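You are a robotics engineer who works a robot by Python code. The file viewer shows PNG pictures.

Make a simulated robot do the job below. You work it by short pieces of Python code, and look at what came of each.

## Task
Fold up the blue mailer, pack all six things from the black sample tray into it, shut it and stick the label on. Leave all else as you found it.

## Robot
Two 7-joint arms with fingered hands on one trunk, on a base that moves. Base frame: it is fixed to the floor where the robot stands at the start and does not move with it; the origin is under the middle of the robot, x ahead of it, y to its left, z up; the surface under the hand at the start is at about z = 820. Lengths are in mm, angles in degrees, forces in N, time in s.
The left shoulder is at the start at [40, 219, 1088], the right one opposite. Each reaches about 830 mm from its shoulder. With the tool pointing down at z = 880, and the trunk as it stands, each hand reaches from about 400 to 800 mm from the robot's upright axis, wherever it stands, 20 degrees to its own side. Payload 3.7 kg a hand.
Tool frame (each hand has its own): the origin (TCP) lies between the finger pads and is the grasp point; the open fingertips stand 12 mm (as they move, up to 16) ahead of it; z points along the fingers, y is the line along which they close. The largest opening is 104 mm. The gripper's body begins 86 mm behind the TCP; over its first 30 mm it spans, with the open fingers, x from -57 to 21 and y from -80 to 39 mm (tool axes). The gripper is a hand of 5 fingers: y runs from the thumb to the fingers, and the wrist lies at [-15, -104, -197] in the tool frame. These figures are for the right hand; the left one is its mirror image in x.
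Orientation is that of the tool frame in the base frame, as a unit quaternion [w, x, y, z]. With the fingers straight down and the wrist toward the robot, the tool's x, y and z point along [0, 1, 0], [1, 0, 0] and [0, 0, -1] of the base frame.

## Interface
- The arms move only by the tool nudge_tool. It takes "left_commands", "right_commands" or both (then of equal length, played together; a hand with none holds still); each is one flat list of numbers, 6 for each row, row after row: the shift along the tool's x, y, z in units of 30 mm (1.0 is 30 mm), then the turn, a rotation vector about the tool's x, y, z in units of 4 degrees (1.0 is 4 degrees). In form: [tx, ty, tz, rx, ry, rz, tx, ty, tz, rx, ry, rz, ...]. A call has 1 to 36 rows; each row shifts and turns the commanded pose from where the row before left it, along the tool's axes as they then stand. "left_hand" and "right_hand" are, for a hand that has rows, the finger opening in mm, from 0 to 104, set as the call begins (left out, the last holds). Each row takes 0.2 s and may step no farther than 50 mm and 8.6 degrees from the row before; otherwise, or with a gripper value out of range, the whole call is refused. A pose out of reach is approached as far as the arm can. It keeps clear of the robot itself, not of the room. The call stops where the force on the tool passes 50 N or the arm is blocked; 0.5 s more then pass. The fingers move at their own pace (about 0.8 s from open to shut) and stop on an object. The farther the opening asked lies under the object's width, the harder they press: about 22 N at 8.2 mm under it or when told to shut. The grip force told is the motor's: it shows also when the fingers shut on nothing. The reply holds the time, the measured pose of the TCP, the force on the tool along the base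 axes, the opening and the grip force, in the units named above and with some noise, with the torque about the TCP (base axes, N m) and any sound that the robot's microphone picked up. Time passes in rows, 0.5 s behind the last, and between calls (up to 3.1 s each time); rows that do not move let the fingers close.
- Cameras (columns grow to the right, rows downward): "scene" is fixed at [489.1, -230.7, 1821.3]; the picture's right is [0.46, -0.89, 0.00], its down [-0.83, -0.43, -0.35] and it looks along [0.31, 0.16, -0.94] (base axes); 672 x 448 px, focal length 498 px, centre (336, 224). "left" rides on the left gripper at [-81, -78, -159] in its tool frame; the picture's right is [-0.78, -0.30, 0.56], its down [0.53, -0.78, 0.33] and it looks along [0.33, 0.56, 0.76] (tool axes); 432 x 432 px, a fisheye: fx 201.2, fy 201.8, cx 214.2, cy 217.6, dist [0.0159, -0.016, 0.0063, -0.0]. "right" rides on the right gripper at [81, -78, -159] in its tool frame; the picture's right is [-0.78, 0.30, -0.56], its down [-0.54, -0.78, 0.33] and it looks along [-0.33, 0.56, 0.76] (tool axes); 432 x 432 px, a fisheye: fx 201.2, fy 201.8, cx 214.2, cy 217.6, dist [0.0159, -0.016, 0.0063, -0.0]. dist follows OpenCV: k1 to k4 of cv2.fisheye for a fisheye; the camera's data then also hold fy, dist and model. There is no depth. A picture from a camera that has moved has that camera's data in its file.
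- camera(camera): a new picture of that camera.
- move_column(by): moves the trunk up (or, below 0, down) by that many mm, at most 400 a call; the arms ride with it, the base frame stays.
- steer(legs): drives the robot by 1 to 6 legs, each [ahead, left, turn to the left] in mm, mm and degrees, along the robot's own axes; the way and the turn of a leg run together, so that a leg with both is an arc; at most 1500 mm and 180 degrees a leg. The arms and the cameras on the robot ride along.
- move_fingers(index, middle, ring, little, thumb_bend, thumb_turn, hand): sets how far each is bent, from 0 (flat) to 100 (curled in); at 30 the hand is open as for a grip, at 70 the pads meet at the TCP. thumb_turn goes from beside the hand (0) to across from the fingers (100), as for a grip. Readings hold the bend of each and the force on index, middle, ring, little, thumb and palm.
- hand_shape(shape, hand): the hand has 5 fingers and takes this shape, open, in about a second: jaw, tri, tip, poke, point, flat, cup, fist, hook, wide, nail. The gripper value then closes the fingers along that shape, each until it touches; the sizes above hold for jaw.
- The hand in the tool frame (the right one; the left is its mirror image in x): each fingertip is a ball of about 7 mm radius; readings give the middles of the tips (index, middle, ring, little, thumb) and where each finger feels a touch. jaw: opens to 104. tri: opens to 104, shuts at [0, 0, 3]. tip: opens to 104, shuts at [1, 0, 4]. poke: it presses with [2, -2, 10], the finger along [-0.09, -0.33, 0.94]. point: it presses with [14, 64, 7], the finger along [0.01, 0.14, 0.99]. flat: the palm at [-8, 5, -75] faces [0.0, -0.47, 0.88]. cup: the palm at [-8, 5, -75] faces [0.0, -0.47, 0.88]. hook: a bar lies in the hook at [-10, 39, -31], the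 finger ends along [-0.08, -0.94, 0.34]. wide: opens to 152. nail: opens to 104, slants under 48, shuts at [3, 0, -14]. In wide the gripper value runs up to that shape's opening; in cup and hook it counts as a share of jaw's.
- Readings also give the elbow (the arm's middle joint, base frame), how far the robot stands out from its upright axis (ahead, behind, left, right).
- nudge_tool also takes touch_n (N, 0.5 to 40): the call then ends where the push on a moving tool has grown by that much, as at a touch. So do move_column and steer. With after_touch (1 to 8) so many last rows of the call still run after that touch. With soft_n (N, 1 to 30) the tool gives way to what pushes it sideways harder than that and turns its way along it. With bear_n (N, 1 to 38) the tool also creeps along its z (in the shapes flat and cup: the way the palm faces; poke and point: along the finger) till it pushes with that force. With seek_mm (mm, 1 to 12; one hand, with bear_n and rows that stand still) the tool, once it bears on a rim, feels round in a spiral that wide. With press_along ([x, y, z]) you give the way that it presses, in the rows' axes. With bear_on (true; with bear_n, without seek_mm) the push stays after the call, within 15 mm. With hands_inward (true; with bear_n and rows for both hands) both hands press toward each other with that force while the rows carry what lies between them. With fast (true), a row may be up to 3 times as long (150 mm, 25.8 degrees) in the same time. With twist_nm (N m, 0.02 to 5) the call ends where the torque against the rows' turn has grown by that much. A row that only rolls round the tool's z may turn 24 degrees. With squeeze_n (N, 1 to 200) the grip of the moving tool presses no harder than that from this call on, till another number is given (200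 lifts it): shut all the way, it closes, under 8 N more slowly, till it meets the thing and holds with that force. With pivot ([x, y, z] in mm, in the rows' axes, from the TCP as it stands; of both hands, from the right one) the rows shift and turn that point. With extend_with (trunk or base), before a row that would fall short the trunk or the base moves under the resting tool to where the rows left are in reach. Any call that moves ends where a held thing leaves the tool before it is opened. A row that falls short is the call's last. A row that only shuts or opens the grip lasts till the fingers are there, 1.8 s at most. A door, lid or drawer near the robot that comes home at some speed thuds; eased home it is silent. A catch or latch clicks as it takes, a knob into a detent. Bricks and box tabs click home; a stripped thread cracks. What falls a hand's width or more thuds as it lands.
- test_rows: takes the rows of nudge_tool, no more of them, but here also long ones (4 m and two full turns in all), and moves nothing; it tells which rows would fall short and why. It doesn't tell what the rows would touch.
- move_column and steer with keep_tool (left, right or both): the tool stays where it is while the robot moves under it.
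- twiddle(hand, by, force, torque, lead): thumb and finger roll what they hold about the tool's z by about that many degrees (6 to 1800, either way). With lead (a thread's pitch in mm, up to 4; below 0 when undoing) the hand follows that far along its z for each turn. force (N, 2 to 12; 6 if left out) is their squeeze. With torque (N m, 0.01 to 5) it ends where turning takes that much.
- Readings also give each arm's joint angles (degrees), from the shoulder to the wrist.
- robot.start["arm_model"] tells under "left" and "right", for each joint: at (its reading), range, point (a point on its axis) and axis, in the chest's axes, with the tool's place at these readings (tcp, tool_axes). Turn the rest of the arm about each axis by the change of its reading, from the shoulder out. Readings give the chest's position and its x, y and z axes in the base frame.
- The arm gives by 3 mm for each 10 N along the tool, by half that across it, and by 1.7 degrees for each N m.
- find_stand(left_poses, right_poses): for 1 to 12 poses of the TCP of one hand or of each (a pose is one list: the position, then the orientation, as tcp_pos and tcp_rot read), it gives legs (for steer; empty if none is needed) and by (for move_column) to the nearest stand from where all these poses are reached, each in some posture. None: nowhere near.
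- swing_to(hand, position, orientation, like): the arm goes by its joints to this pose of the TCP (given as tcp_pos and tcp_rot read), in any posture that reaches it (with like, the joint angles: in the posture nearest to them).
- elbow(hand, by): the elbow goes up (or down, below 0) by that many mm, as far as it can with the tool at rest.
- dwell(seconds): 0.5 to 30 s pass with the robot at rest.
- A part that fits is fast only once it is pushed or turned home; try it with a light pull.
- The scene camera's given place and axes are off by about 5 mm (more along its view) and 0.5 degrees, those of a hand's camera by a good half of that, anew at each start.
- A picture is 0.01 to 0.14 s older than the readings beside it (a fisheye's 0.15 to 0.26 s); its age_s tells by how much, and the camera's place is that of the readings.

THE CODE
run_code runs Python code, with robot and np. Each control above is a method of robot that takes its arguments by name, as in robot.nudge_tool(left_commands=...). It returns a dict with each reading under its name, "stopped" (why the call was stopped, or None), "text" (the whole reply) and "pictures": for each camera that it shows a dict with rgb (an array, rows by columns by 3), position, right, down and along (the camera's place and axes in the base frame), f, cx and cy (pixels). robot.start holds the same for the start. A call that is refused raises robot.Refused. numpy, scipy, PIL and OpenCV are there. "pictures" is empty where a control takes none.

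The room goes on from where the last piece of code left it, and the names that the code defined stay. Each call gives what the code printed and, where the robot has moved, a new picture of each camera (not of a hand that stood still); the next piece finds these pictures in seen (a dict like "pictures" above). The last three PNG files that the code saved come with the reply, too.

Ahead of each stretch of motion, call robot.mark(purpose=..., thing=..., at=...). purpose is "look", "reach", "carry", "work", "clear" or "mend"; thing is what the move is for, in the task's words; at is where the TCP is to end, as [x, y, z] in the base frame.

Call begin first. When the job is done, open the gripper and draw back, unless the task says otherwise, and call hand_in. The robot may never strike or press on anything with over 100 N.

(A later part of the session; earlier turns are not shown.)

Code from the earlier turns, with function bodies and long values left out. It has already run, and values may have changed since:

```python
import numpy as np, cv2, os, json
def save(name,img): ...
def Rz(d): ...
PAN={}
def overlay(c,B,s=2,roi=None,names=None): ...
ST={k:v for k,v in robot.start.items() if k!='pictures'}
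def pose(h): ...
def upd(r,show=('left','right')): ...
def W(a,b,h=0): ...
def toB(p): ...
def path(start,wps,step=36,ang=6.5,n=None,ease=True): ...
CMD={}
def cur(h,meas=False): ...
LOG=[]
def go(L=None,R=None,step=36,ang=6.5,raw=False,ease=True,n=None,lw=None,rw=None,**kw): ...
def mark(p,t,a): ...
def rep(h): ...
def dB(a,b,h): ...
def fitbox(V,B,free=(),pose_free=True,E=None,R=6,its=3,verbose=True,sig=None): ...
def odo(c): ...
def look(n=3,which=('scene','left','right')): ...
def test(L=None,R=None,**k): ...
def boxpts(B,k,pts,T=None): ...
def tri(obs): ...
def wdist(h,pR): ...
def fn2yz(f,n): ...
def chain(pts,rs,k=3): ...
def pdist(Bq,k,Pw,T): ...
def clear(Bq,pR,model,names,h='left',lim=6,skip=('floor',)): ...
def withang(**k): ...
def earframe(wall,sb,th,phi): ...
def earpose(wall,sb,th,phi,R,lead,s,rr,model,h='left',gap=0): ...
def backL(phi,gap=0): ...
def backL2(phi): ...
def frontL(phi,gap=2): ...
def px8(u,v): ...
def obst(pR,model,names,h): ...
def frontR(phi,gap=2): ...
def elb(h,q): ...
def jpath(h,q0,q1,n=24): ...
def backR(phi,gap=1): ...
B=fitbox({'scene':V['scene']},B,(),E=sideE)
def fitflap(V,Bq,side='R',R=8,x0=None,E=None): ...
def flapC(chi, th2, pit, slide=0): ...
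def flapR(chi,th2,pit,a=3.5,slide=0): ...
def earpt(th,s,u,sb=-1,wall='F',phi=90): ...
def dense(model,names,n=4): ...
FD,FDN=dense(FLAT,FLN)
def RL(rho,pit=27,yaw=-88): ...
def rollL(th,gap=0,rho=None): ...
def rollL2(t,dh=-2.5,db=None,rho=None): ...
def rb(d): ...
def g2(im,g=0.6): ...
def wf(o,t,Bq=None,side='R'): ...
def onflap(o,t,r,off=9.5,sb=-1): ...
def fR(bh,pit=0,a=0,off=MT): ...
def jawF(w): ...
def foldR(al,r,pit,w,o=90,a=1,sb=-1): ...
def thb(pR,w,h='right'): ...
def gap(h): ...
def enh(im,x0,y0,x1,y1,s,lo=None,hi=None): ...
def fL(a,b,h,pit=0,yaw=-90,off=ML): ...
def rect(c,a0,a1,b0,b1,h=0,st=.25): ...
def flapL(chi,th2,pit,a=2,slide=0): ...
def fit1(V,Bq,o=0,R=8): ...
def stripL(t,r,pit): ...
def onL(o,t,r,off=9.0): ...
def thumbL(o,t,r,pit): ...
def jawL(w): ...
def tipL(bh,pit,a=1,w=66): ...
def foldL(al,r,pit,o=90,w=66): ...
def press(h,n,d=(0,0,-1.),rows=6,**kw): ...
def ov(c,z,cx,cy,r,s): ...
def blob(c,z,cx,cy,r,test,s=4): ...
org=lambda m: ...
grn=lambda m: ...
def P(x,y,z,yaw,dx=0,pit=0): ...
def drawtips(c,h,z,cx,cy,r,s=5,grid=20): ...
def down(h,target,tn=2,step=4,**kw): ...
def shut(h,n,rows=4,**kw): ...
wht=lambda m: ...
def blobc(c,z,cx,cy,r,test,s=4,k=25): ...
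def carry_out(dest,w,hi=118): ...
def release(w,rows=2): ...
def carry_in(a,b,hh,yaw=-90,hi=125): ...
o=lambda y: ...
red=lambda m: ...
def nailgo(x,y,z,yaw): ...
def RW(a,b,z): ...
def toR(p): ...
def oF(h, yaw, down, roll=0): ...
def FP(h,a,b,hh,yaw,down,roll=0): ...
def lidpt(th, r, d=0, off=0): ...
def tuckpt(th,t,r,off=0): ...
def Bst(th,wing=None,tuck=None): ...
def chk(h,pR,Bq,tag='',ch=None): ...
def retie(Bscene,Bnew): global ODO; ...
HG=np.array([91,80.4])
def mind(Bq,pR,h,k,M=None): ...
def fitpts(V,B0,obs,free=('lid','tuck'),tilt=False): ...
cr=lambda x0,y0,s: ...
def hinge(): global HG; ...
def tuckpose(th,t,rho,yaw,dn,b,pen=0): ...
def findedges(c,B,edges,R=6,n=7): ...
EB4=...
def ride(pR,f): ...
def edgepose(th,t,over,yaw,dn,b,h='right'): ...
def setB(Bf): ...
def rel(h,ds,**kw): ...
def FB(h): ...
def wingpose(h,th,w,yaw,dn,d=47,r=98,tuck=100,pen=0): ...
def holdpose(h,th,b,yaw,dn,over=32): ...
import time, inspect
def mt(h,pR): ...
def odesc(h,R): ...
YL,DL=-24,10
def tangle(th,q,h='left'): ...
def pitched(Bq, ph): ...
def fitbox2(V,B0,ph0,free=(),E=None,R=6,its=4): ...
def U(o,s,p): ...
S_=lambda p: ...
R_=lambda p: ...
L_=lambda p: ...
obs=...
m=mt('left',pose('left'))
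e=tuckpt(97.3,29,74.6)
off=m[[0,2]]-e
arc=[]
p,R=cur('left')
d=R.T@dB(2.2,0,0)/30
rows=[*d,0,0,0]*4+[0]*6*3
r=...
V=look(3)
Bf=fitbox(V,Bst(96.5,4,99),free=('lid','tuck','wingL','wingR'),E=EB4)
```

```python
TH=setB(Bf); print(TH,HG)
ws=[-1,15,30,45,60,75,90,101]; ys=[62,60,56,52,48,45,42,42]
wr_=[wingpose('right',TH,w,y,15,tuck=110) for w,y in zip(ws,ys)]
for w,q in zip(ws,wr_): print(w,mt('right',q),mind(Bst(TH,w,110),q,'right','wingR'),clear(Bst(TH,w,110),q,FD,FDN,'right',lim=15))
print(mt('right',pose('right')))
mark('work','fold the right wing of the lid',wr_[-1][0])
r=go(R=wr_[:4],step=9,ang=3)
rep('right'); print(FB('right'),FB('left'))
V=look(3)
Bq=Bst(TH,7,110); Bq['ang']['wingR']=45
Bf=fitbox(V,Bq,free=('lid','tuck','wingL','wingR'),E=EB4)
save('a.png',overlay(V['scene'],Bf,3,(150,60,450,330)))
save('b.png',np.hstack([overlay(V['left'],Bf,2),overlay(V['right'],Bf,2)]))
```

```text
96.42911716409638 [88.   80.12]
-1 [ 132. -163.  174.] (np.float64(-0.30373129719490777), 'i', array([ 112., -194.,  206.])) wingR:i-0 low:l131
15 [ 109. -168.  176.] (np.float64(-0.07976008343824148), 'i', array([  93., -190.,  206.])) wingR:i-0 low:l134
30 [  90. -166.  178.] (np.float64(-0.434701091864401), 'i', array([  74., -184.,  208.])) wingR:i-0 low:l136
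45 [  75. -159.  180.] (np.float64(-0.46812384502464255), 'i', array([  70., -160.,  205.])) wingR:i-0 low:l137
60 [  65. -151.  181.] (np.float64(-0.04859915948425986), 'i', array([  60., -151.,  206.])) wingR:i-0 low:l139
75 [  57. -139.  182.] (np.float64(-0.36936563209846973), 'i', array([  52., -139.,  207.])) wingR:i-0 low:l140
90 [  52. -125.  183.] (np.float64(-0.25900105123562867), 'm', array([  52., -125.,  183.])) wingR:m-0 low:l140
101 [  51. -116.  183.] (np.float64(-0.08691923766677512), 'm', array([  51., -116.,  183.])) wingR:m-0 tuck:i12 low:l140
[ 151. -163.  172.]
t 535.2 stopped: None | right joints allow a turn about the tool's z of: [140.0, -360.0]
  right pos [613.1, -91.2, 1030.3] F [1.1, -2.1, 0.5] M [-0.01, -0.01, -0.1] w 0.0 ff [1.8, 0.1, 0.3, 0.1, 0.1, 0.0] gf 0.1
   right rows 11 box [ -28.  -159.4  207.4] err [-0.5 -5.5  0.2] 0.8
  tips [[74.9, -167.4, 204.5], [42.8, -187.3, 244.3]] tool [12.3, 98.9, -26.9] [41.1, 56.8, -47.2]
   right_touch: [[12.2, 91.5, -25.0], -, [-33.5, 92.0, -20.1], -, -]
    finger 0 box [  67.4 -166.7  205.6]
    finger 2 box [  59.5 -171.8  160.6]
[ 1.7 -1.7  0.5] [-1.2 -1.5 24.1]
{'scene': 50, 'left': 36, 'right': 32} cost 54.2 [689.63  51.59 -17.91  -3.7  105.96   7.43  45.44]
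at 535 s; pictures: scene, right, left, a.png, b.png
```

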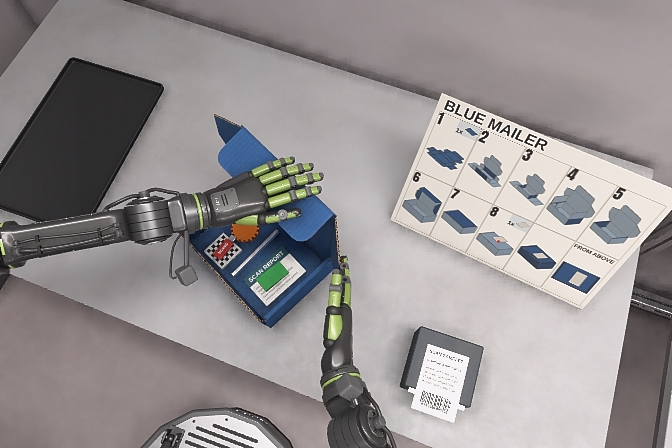

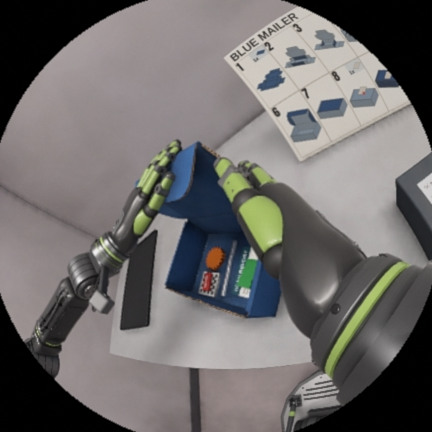

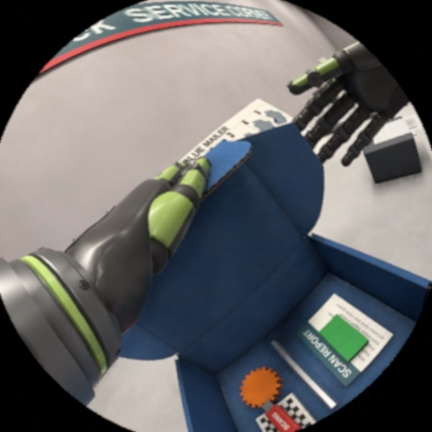

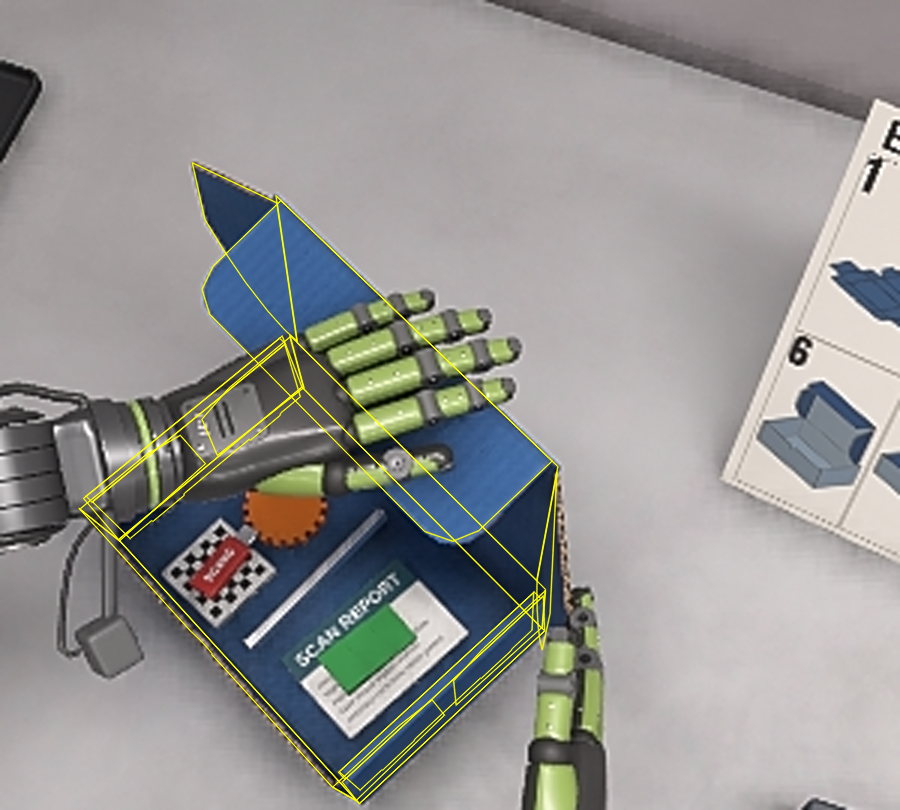

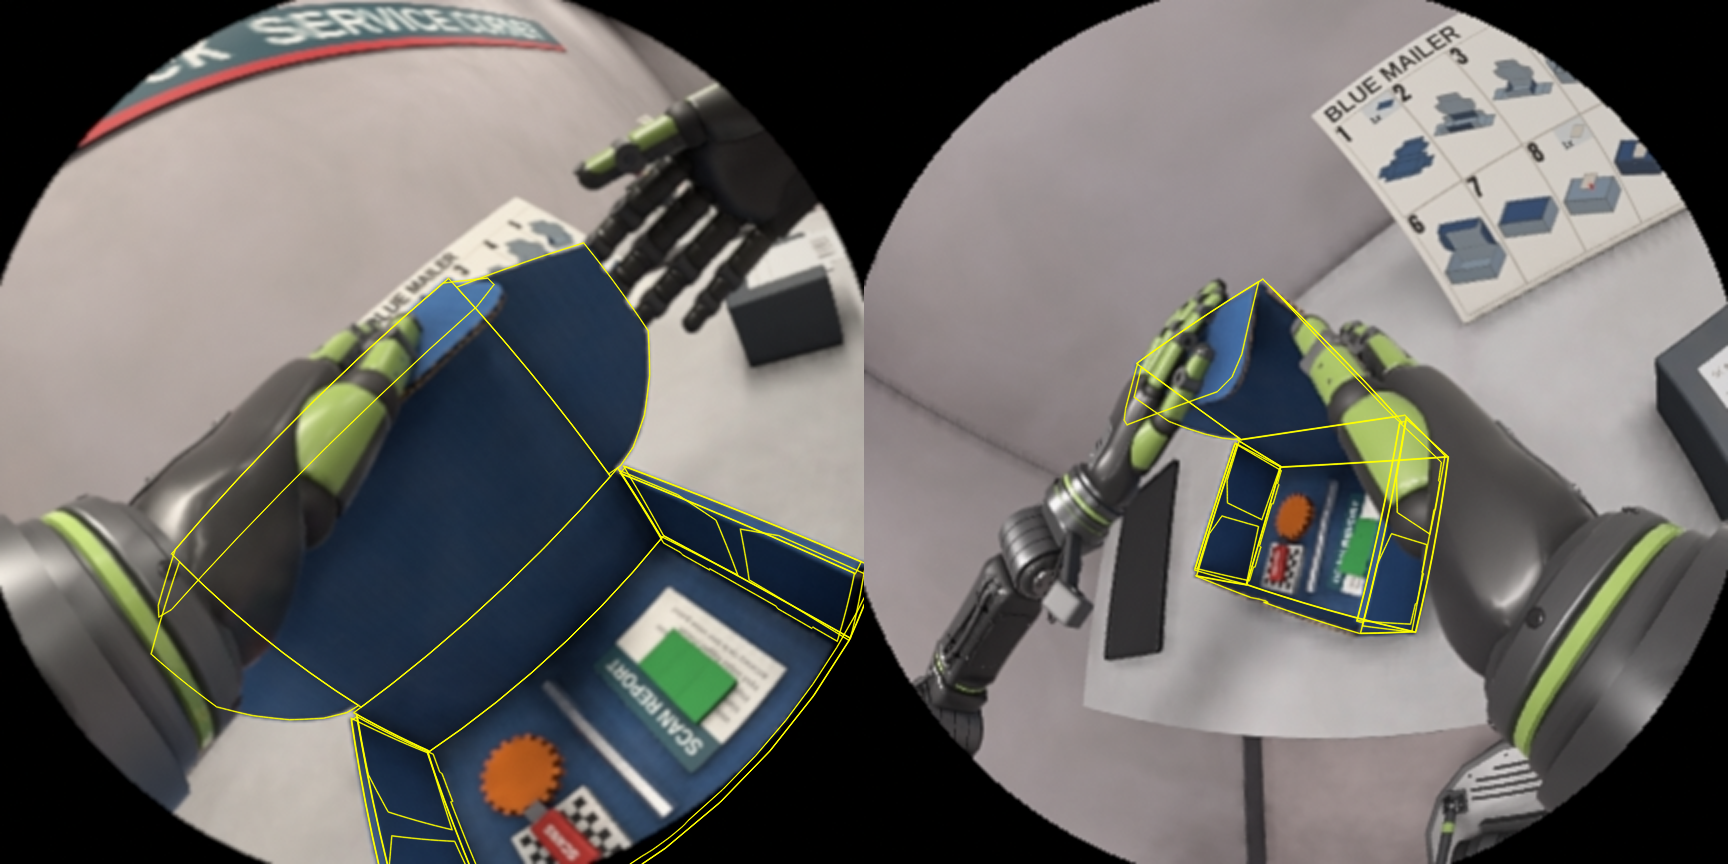

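```python
ex=dB(0,4,0)
r=go(R=[(q[0]+ex,q[1]) for q in wr_[4:]],step=10,ang=3)
rep('right'); print(FB('right'),FB('left'))
V=look(3)
Bq=Bst(TH,7,110); Bq['ang']['wingR']=100
Bf=fitbox(V,Bq,free=('lid','tuck','wingL','wingR'),E=EB4)
save('a.png',overlay(V['scene'],Bf,3,(150,60,450,330)))
save('b.png',np.hstack([overlay(V['left'],Bf,2),overlay(V['right'],Bf,2)]))
```

```text
t 537.3 stopped: None | right joints allow a turn about the tool's z of: [80.0, -360.0]
  right pos [612.9, -20.6, 1032.9] F [0.0, -1.9, -1.4] M [-0.01, 0.03, -0.18] w 96.0 ff [0.8, 0.8, 0.0, 0.1, 0.0, 0.0] gf 0.1
   right rows 8 box [-50.2 -92.5 210. ] err [-0.6 -3.3  0.1] 0.6
  tips [[45.2, -115.7, 206.3], [14.3, -132.7, 246.9]] tool [11.0, 94.7, -23.8] [41.1, 56.8, -47.2]
   right_touch: [[12.3, 96.4, -17.8], [-9.6, 106.9, -14.7], -, -, -]
    finger 0 box [  47.  -109.6  206.2]
    finger 1 box [  52.9 -110.6  182.4]
[ 0.6 -1.8 -1.4] [ 0.4 -1.1 28.7]
{'scene': 44, 'left': 38, 'right': 16} cost 56.1 [691.6   51.7  -18.04  -3.02 105.61   8.37  96.94]
at 537 s; pictures: scene, right, left, a.png, b.png
```

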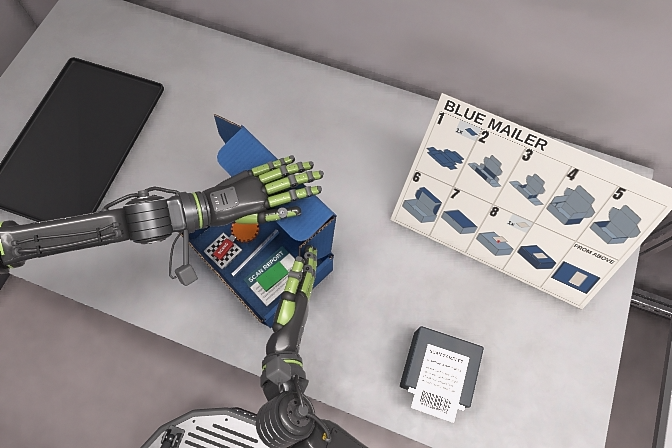

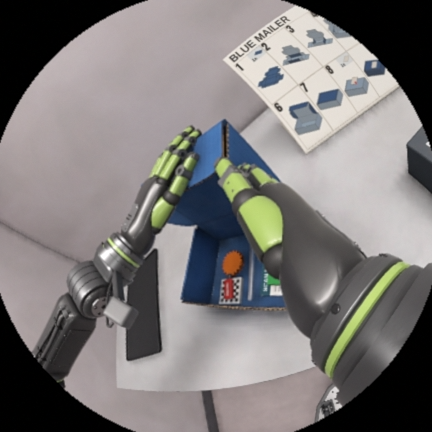

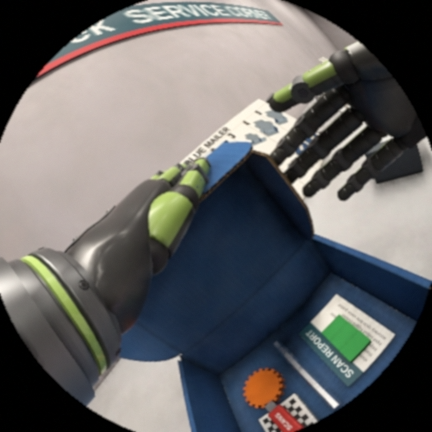

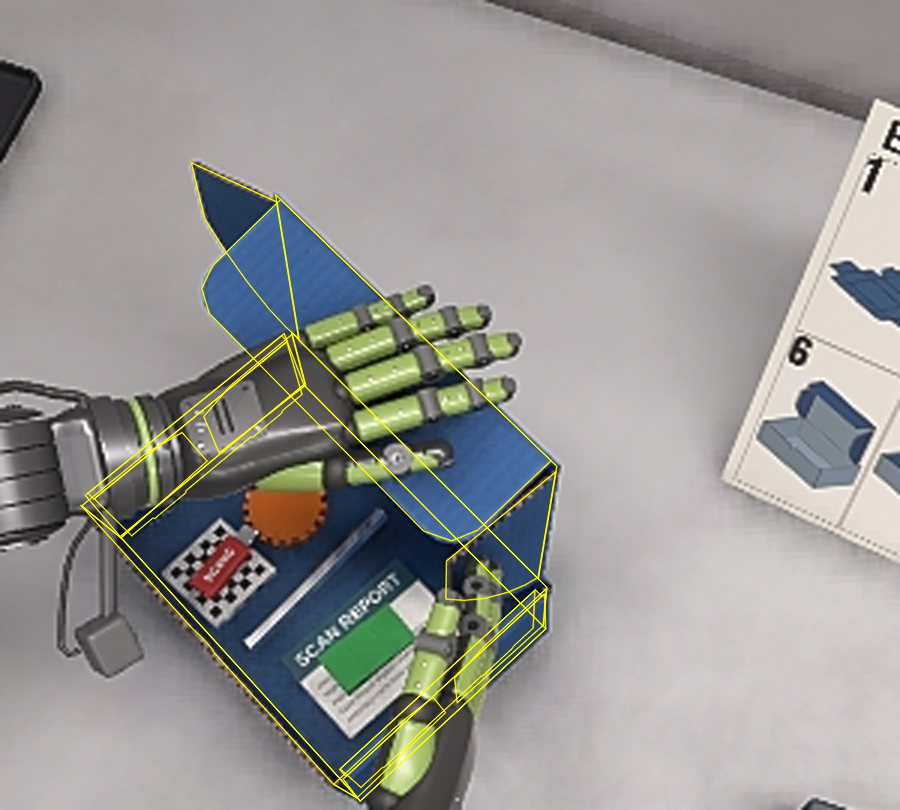

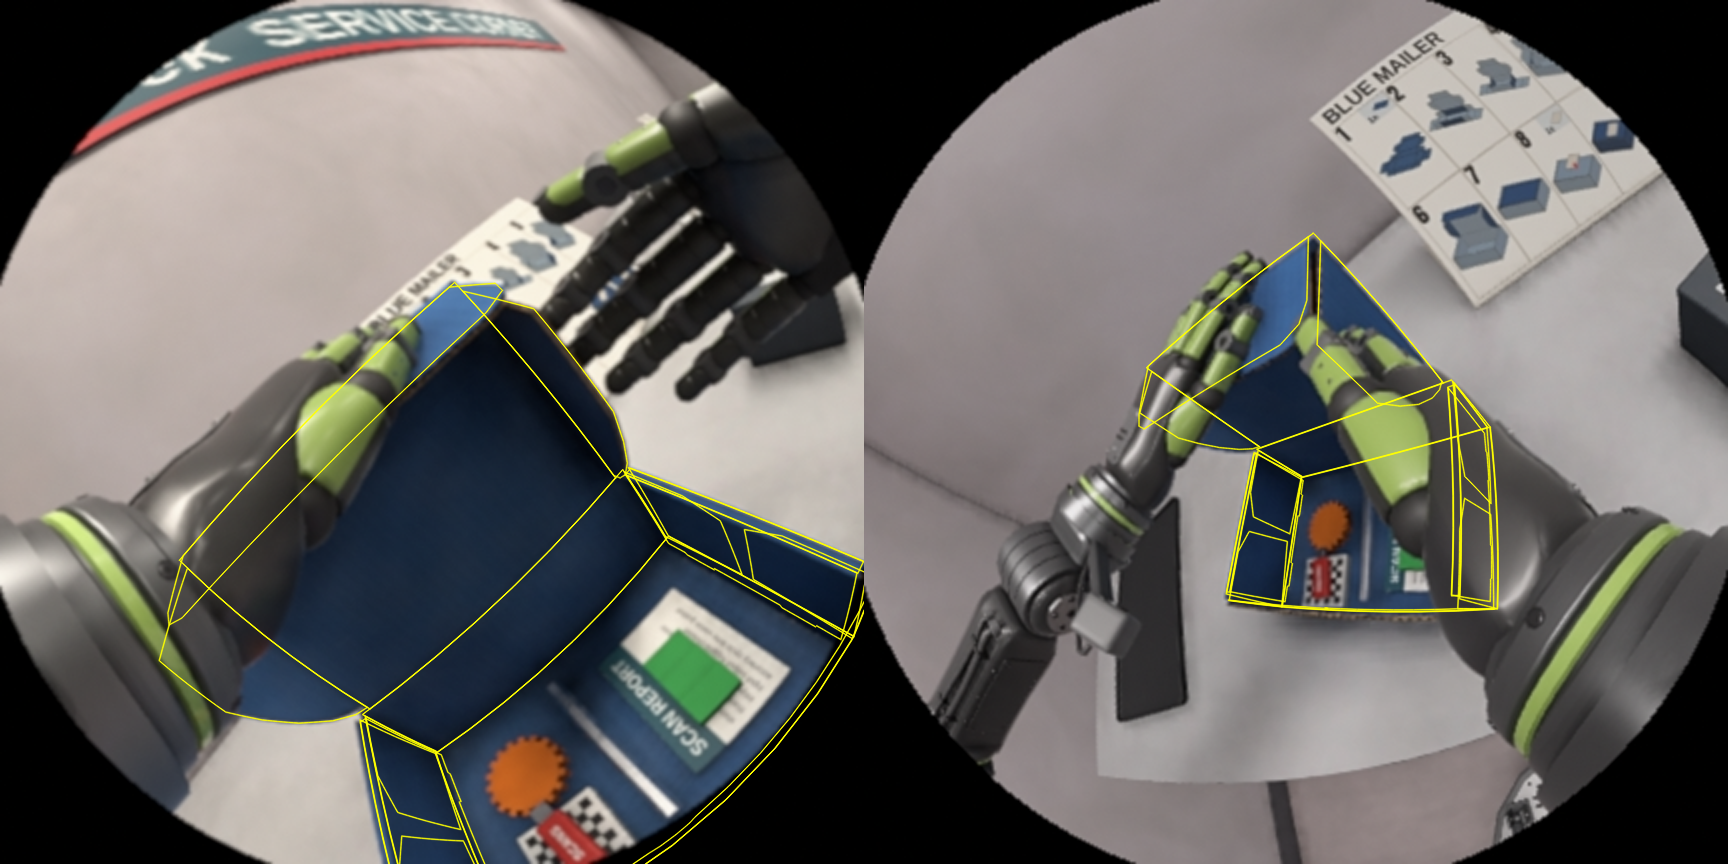

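```python
import types
fn=[k for k,v in globals().items() if isinstance(v,types.FunctionType)]
print(fn)
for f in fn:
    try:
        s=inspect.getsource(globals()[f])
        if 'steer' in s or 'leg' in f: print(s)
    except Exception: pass
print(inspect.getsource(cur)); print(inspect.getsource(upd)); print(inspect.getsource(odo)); print(ST['robot x, y, heading'])
for r in LOG:
    if 'robot x, y, heading' in r and (not 'lastp' in dir() or np.abs(np.array(r['robot x, y, heading'])-lastp).max()>5): print(r['clock'],r['robot x, y, heading']); lastp=np.array(r['robot x, y, heading'])
```

```text
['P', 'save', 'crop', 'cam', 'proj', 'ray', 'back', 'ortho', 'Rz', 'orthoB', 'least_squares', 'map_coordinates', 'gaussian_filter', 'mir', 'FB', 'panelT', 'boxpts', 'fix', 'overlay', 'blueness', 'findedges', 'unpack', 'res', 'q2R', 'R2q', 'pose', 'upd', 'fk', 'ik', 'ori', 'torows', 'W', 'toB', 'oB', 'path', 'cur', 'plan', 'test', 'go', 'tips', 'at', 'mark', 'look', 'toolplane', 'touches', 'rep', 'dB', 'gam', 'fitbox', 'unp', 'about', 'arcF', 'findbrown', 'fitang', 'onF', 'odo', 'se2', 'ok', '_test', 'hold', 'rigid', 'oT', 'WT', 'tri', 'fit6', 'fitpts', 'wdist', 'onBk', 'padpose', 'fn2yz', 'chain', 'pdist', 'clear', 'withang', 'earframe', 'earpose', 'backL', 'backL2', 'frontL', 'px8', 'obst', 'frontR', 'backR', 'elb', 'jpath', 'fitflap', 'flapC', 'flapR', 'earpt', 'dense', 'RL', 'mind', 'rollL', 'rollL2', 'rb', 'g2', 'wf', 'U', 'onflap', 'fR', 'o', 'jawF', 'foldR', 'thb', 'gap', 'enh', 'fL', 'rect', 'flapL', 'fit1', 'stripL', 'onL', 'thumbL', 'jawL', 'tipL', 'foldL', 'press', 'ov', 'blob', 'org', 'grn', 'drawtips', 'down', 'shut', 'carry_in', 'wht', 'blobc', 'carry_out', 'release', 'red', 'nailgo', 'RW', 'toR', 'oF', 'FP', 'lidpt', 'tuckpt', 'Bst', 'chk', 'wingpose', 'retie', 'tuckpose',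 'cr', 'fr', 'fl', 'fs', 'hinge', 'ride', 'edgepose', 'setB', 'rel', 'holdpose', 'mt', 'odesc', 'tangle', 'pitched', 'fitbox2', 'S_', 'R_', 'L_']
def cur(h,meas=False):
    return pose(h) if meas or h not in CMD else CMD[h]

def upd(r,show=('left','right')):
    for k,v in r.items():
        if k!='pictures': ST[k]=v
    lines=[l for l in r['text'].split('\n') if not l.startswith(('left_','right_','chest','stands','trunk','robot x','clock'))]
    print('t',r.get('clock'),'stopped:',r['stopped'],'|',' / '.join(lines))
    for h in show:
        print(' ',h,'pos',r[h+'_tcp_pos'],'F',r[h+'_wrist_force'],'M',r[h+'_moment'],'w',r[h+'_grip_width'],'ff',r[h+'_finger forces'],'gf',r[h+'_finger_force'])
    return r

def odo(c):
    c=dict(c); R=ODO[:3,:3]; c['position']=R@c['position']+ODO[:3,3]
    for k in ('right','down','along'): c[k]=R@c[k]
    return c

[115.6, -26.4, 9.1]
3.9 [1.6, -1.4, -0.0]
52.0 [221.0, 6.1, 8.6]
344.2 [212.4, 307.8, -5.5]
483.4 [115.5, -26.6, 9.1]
at 537 s; pictures: none, as the robot has not moved
```

```python
x0,y0,h0=ST['robot x, y, heading']; S1=W(-482,-20,0); turn=B['yaw']-h0
disp=np.array([S1[0]-x0,S1[1]-y0,0]); leg=Rz(h0+turn/2).T@disp/np.sinc(np.radians(turn)/2/np.pi); print(S1,leg,turn)
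def unride(pR):
    d=Rz(h0+turn/2)@leg*np.sinc(np.radians(turn)/2/np.pi); Rr=Rz(turn).T; c=np.array([x0,y0,0]); return (Rr@(pR[0]-c-d)+c,Rr@pR[1])
Lf=FP('left',135,265,270,-55,14,75); Rf=FP('right',95,35,345,24,10,0)
Lp,Rp=unride(Lf),unride(Rf); print(mt('left',Lp),odesc('left',Lp[1]),wdist('left',Lp),mt('right',Rp),odesc('right',Rp[1]),wdist('right',Rp))
Bq=Bst(92.5,7,50); Bq['ang']['wingR']=44
for f in np.linspace(0,1,6):
    l,r_=ride(Lp,f),ride(Rp,f); print(round(f,1),mt('left',l),clear(Bq,l,FD,FDN,'left',lim=50),'|',mt('right',r_),clear(Bq,r_,FD,FDN,'right',lim=50))
# table edge clearance along the arc
for f in np.linspace(0,1,6):
    c=ride((np.array([x0,y0,0]),np.eye(3)),f)[0]; print(np.round(c),round((476-(c[1]-6)*np.tan(np.radians(6.3))-c[0])*np.cos(np.radians(6.3))))
```

```text
[225.46 183.24 822.92] [ 93.72 219.79   0.  ] -27.323834342290766
[-103.  283.  270.] ([-28.0, 14.0], [-0.5, -0.83, -0.25]) (515, [-343.0, 402.0, 330.0]) [-33.  60. 345.] ([51.0, 10.0], [-0.11, -0.14, -0.99]) (359, [-199.0, -154.0, 385.0])
0.0 [-103.  283.  270.]  low:l226 | [-33.  60. 345.]  low:t318
0.2 [-56. 289. 270.]  low:l226 | [ -7.  60. 345.]  low:t318
0.4 [ -7. 289. 270.]  low:l226 | [ 19.  58. 345.] tuck:l44 low:t318
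0.6 [ 41. 286. 270.]  low:l226 | [ 45.  52. 345.] tuck:l41 low:t318
0.8 [ 88. 278. 270.]  low:l226 | [ 71.  45. 345.] tuck:i43 low:t318
1.0 [135. 265. 270.]  low:l226 | [ 95.  35. 345.] tuck:t43 low:t318
[116. -26.   0.] 362
[129.  19.   0.] 343
[147.  64.   0.] 320
[170. 106.   0.] 294
[196. 146.   0.] 263
[225. 183.   0.] 230
at 537 s; pictures: none, as the robot has not moved
```

```python
R1=[FP('right',54,-130,183,42,15,90),FP('right',62,-153,182,45,15,90),FP('right',68,-185,186,48,15,90)]
R2=[FP('right',55,-205,235,49,14,75),FP('right',25,-170,310,50,12,45),FP('right',-10,-70,345,51,10,15),Rp]
m=mt('left',pose('left')); print(m)
L2=[FP('left',m[0]-7,m[1],m[2]+25,YL,DL),FP('left',m[0]-10,m[1],m[2]+60,YL,DL),FP('left',m[0]-8,m[1]+5,m[2]+115,YL,DL),FP('left',30,100,360,-26,12,30),Lp]
def handpts(h,pR):
    M=FD.copy()
    if h=='right': M[:,0]*=-1
    return M[:,:3]@pR[1].T+pR[0],M[:,3]
def hh(l,r):
    a,ra=handpts('left',l); b,rb_=handpts('right',r); D=np.linalg.norm(a[:,None]-b[None],axis=2)-ra[:,None]-rb_[None]; i,j=np.unravel_index(D.argmin(),D.shape); return f'{FDN[i]}-{FDN[j]}{D.min():.0f}'
Np=20
pl_=path(pose('left'),L2,n=Np); pr_=path(R1[-1],R2,n=Np)
for l,r_ in zip(pl_,pr_): print(mt('left',l),mt('right',r_),hh(l,r_),clear(Bq,r_,FD,FDN,'right',lim=30),'|',clear(Bq,(l[0]-[0,0,20],l[1]),FD,FDN,'left',lim=30))
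test(R=R1+R2); test(L=L2)
```

```text
[135. -46. 251.]
[131. -46. 264.] [  66. -190.  196.] t-i109 wingR:i19 low:l153 | lid:i-7 tuck:r-10 low:t212
[126. -46. 288.] [  61. -199.  213.] t-i120 wingR:m26 low:l169 | lid:i18 tuck:m-11 low:t241
[125. -46. 317.] [  57. -205.  229.] t-i130  low:l185 | tuck:t-10 low:t269
[127. -43. 351.] [  53. -204.  244.] t-i141  low:l199 | tuck:t23 low:t303
[127. -39. 367.] [  48. -201.  258.] t-i144  low:l214 |  low:t320
[121. -22. 369.] [  43. -196.  272.] t-i149  low:l229 |  low:t326
[106.   1. 369.] [  37. -190.  285.] t-i160  low:l243 |  low:fl329
[ 85.  28. 369.] [  32. -182.  297.] t-i175  low:l256 |  low:l327
[ 62.  57. 366.] [  27. -174.  307.] t-i192  low:l268 |  low:l321
[ 41.  84. 363.] [  22. -164.  315.] t-i210  low:l278 |  low:l314
[ 25. 108. 358.] [  17. -151.  322.] t-i221  low:l288 |  low:l307
[  9. 131. 351.] [  12. -136.  329.] t-i229  low:l297 |  low:l298
[ -5. 153. 343.] [   6. -118.  335.] t-i235  low:l306 |  low:l287
[-20. 175. 333.] [ -1. -99. 340.] i-i238  low:l314 |  low:l275
[-35. 196. 323.] [ -8. -77. 344.] i-i240  low:fl321 |  low:l262
[-49. 216. 311.] [-14. -54. 346.] i-i239  low:fl322 |  low:l249
[-64. 236. 299.] [-19. -24. 346.] i-i232  low:fl323 |  low:l236
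[-80. 256. 287.] [-25.  11. 346.] i-i222  low:t321 |  low:l223
[-96. 275. 275.] [-31.  46. 345.] i-i211  low:t319 |  low:l211
[-103.  283.  270.] [-33.  60. 345.] i-i208  low:t318 |  low:l206
19 rows: every row is in reach
16 rows: every row is in reach
at 537 s; pictures: scene
```

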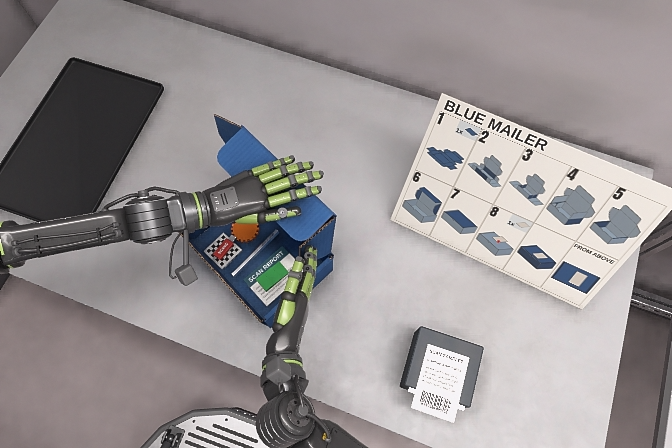

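```python
mark('clear','right wing of the lid',Rp[0])
r=go(R=R1,step=16,ang=4)
m=mt('left',pose('left')); CMD.pop('left',None)
pl_=path(pose('left'),L2[:3],n=8,ease=False); pl_+=path(pl_[-1],L2[3:],n=12)
pr_=path(cur('right'),R2,n=20)
mark('clear','tuck flap of the lid',Lp[0])
r=go(L=pl_,R=pr_,raw=True)
V=look(3)
Bq=Bst(92.5,7,50); Bq['ang']['wingR']=44
Bf=fitbox(V,Bq,free=('lid','tuck','wingL','wingR'),E=EB4)
save('a.png',overlay(V['scene'],Bf,3,(150,60,450,330)))
save('b.png',np.hstack([overlay(V['left'],Bf,2),overlay(V['right'],Bf,2)]))
```

```text
t 540.2 stopped: None | right joints allow a turn about the tool's z of: [140.0, -360.0]
  right pos [602.5, -104.1, 1034.4] F [0.2, 0.6, 0.8] M [-0.03, 0.0, -0.01] w 96.0 ff [0.1, 0.0, 0.0, 0.1, 0.0, 0.0] gf 0.0
   right rows 7 box [ -34.  -175.   211.5] err [ 1.2 -2.9 -1.6] 0.4
t 544.8 stopped: None | left joints allow a turn about the tool's z of: [80.0, -100.0] / right joints allow a turn about the tool's z of: [110.0, -210.0]
  left pos [572.2, 340.0, 1089.9] F [0.1, 0.3, 0.2] M [-0.01, 0.0, 0.0] w 95.8 ff [0.0, 0.0, 0.0, 0.1, 0.1, 0.0] gf 0.0
  right pos [608.7, 85.1, 1089.8] F [0.0, 0.4, 0.6] M [0.01, 0.0, -0.01] w 96.0 ff [0.0, 0.0, 0.0, 0.1, 0.0, 0.0] gf 0.1
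   left rows 20 box [-201.7  237.3  267. ] err [-0.1 -0.8 -7.2] 3.3
   right rows 20 box [-87.3   6.6 266.9] err [ 4.2  0.4 -5.2] 0.5
{'scene': 43, 'left': 76, 'right': 65} cost 106.8 [690.1   52.25 -17.1    1.19  64.08   3.91  44.75]
at 545 s; pictures: scene, right, left, a.png, b.png
```

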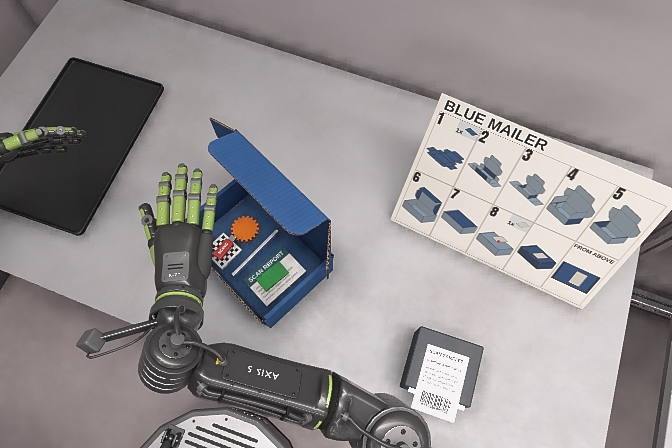

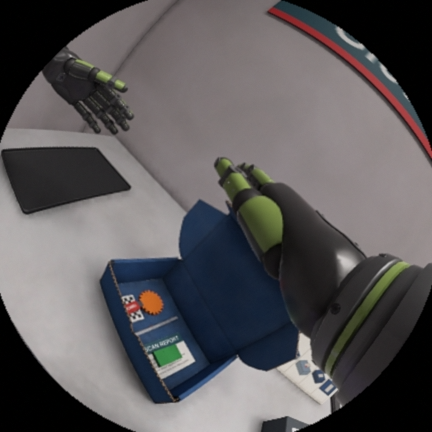

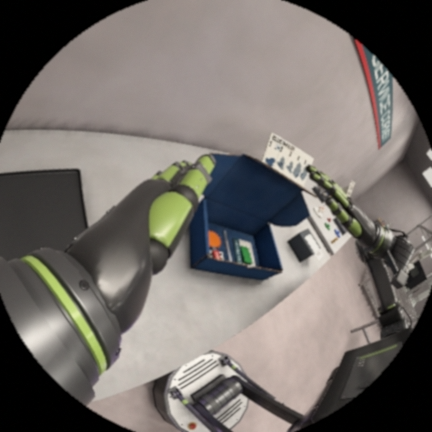

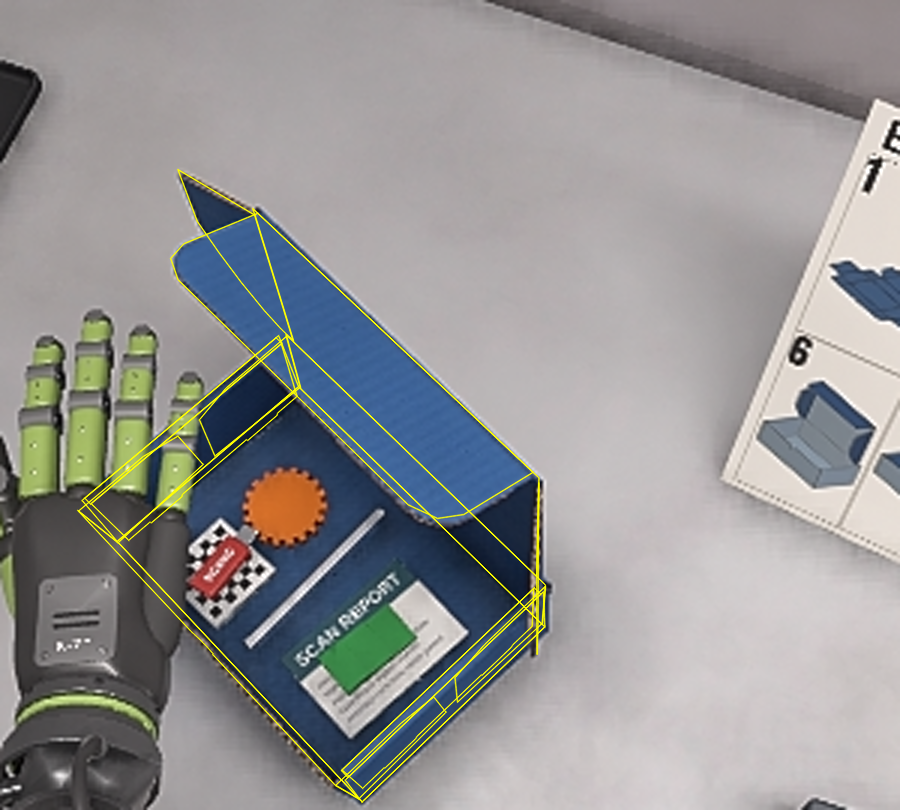

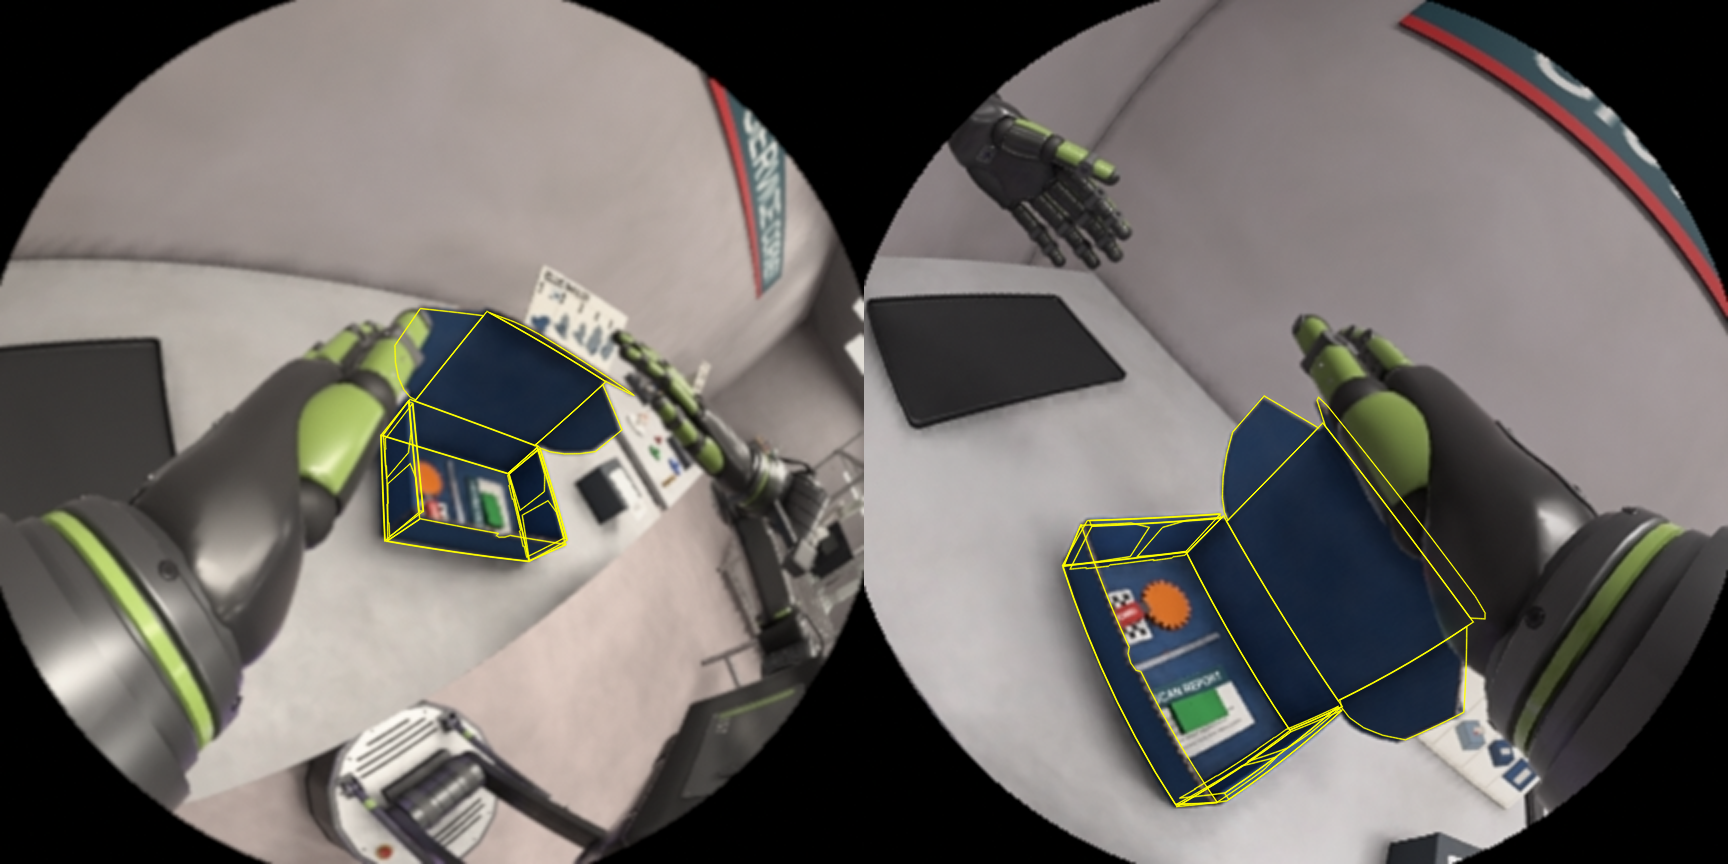

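```python
TH=setB(Bf); print(TH)
mark('reach','left wing of the lid',Lf[0])
r=robot.steer(legs=[[float(round(leg[0])),float(round(leg[1])),float(round(turn,1))]]); upd(r); LOG.append(r); CMD.clear(); print(r['robot x, y, heading'],r['left_joint angles'],r['right_joint angles'],r['left_elbow'],r['right_elbow'])
V=look(5)
Bs=fitbox({'scene':V['scene']},B,free=('lid','wingL','wingR','tuck'),E=EB4,R=4)
for k in ('left','right'): fitbox({k:V[k]},Bs,E=EB4,R=7,its=5)
save('a.png',overlay(V['scene'],Bs,3,(150,60,450,330)))
save('b.png',np.hstack([overlay(V['left'],Bs,2),overlay(V['right'],Bs,2)]))
```

```text
91.80661821471892
t 547.2 stopped: None | 
  left pos [801.5, 304.8, 1090.8] F [0.6, 0.5, -0.1] M [0.04, -0.01, 0.0] w 95.8 ff [0.0, 0.0, 0.1, 0.1, 0.0, 0.1] gf 0.2
  right pos [718.5, 62.5, 1089.8] F [-0.3, 0.0, 1.4] M [0.02, 0.0, -0.03] w 96.0 ff [0.1, 0.0, 0.1, 0.0, 0.0, 0.0] gf 0.0
[223.7, 180.8, -17.9] [95.0, 69.0, -83.8, 75.0, 151.9, -67.1, 11.3] [91.9, 24.4, -68.6, 116.4, 39.2, -80.2, 64.7] [547.2, 609.2, 1105.9] [442.4, -238.3, 1104.9]
{'scene': 40} cost 7.1 [690.98  49.02 -17.89   2.04   7.85  45.67  99.17]
{'left': 75} cost 34.7 [693.36  61.89 -18.32]
{'right': 64} cost 31.7 [693.59  56.77 -18.25]
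at 547 s; pictures: scene, right, left, a.png, b.png
```

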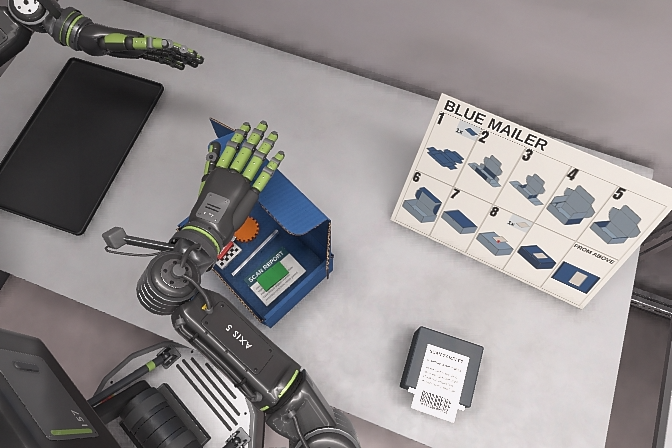

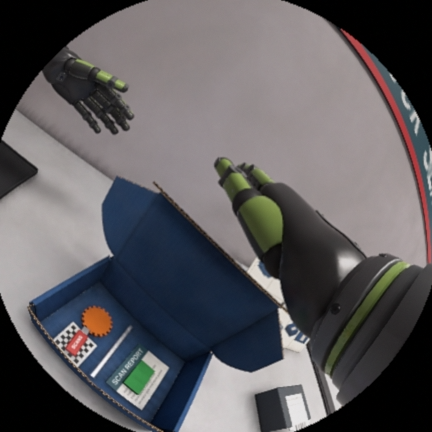

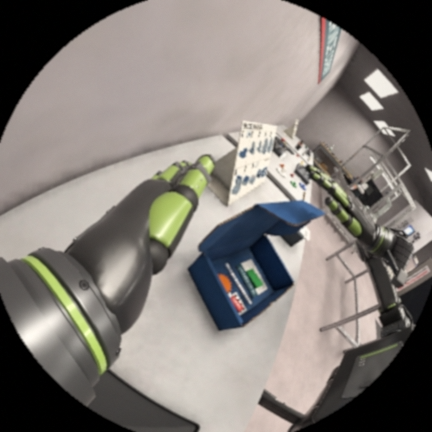

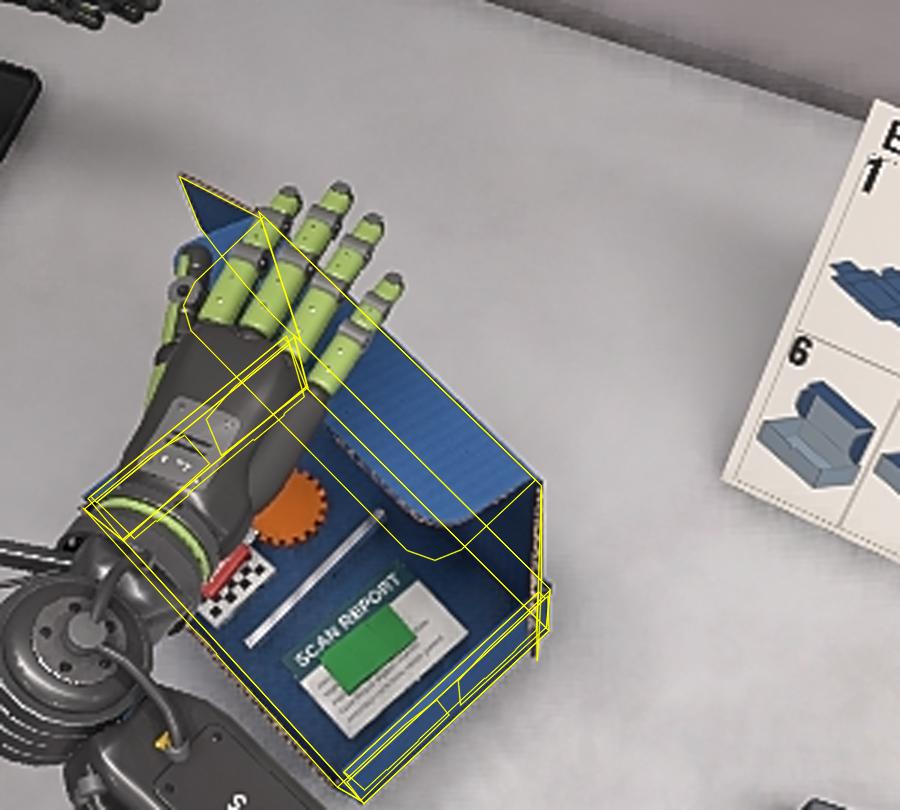

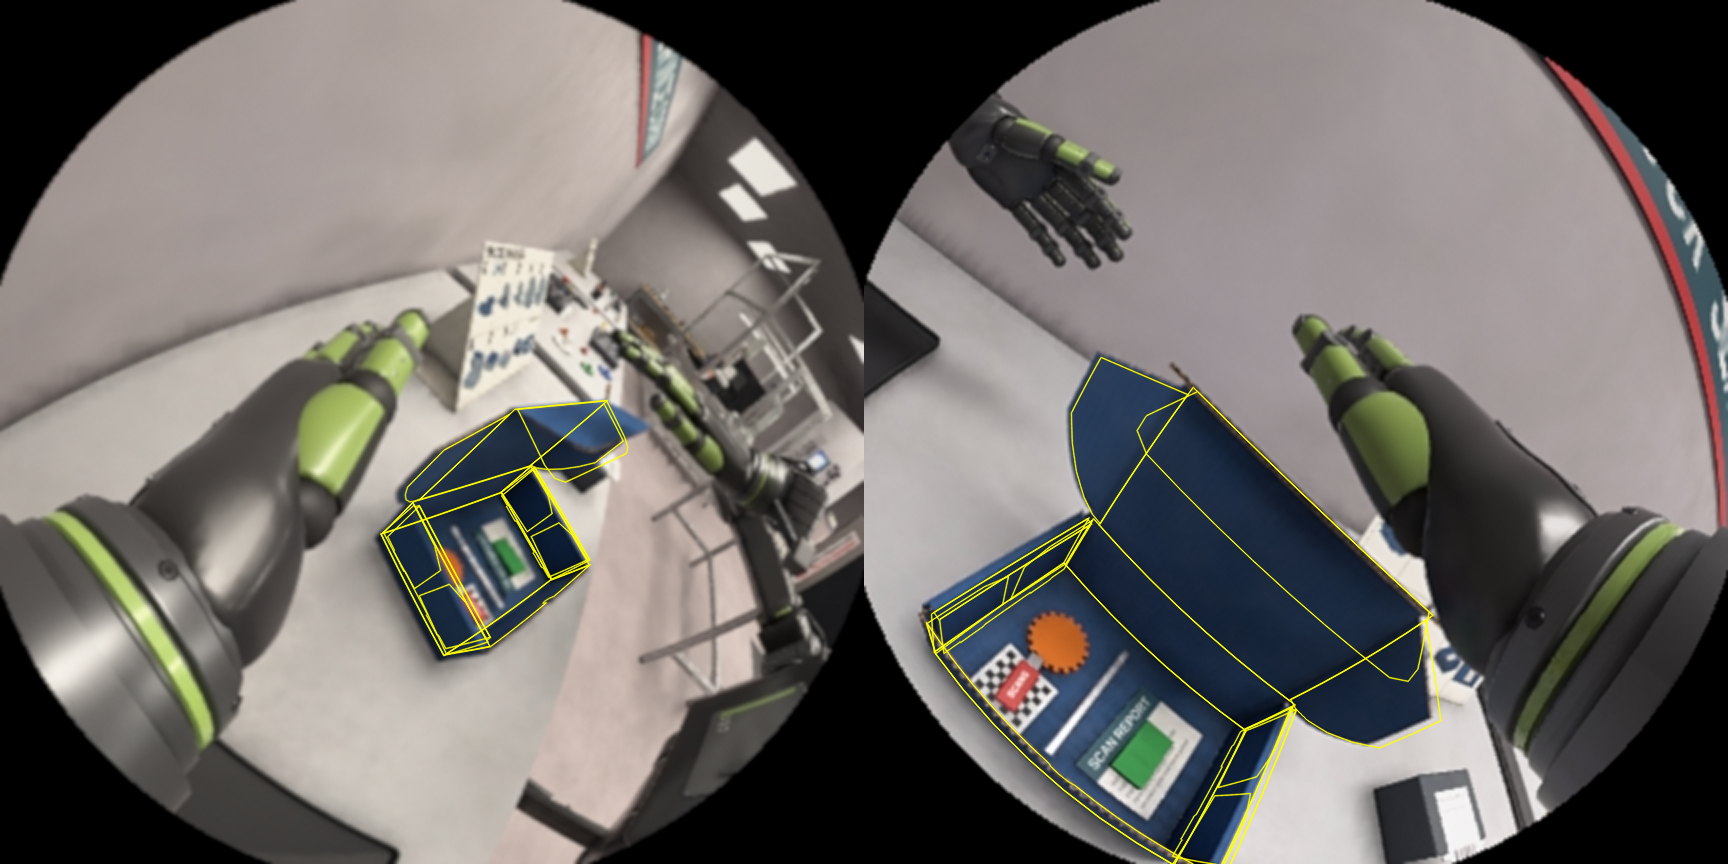

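```python
Bq=Bst(91.5,6,64); Bq['ang']['wingR']=45; Bq['x'],Bq['y'],Bq['yaw']=693.5,59,-18.3
Bn=fitbox({k:V[k] for k in('left','right')},Bq,free=('lid','wingL','wingR'),E=EB4,R=4,its=4)
retie(Bs,Bn); TH=setB(Bn); print(TH,HG)
Rh=[FP('right',128,42,318,24,10),FP('right',130,45,296,24,10),FP('right',126,45,272,24,10),FP('right',127,45,249,24,10)]
ys=[62,60,56,52,48,45,42,42]
wl_=[wingpose('left',96.5,w,y,15,tuck=110) for w,y in zip([5,15,30,45,60,75,90,100],ys)]
Lw=[FP('left',155,240,205,-58,15,87),FP('left',155,205,177,-61,15,90),FP('left',146,166,174,-62,15,90)]
print([mt('left',q).tolist() for q in wl_])
Rhold=FP('right',135,45,247,24,10)
print([hh(q,Rhold) for q in wl_])
for q in path(pose('left'),Lw,25,5): print(mt('left',q),clear(Bst(97,5,100),q,FD,FDN,'left',lim=25))
for q in path(pose('right'),Rh,12,5): print(mt('right',q),clear(B,q,FD,FDN,'right',lim=25))
test(L=Lw+wl_); test(R=Rh+[Rhold])
```

```text
{'left': 68, 'right': 60} cost 48.0 [691.22  57.89 -17.75   1.65   2.14  49.47]
91.35298933151716 [88.   80.12]
[[123.0, 166.0, 175.0], [109.0, 168.0, 176.0], [90.0, 166.0, 178.0], [76.0, 159.0, 180.0], [65.0, 151.0, 181.0], [57.0, 139.0, 182.0], [52.0, 125.0, 183.0], [52.0, 117.0, 183.0]]
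['i-i100', 'i-t100', 'i-t92', 'i-t83', 'i-t74', 'i-t64', 'i-t53', 'i-t46']
[142. 259. 245.]  low:l203
[150. 250. 224.]  low:l181
[155. 238. 203.]  low:l160
[156. 219. 185.]  low:l142
[154. 198. 176.]  low:l133
[149. 176. 175.]  low:l132
[146. 166. 174.] wingL:i19 low:l131
[108.  37. 335.]  low:t309
[118.  40. 329.]  low:t302
[126.  42. 322.]  low:t294
[129.  43. 312.] tuck:t17 low:t285
[130.  45. 300.] tuck:t5 low:t273
[129.  45. 289.] tuck:t-6 low:t261
[126.  45. 277.] tuck:t-11 low:t250
[126.  45. 266.] lid:i16 tuck:p-16 low:t238
[127.  45. 254.] lid:i4 tuck:l-11 low:t227
[127.  45. 249.] lid:i-1 tuck:i-11 low:t222
9 rows: every row is in reach
5 rows: every row is in reach
at 547 s; pictures: scene
```

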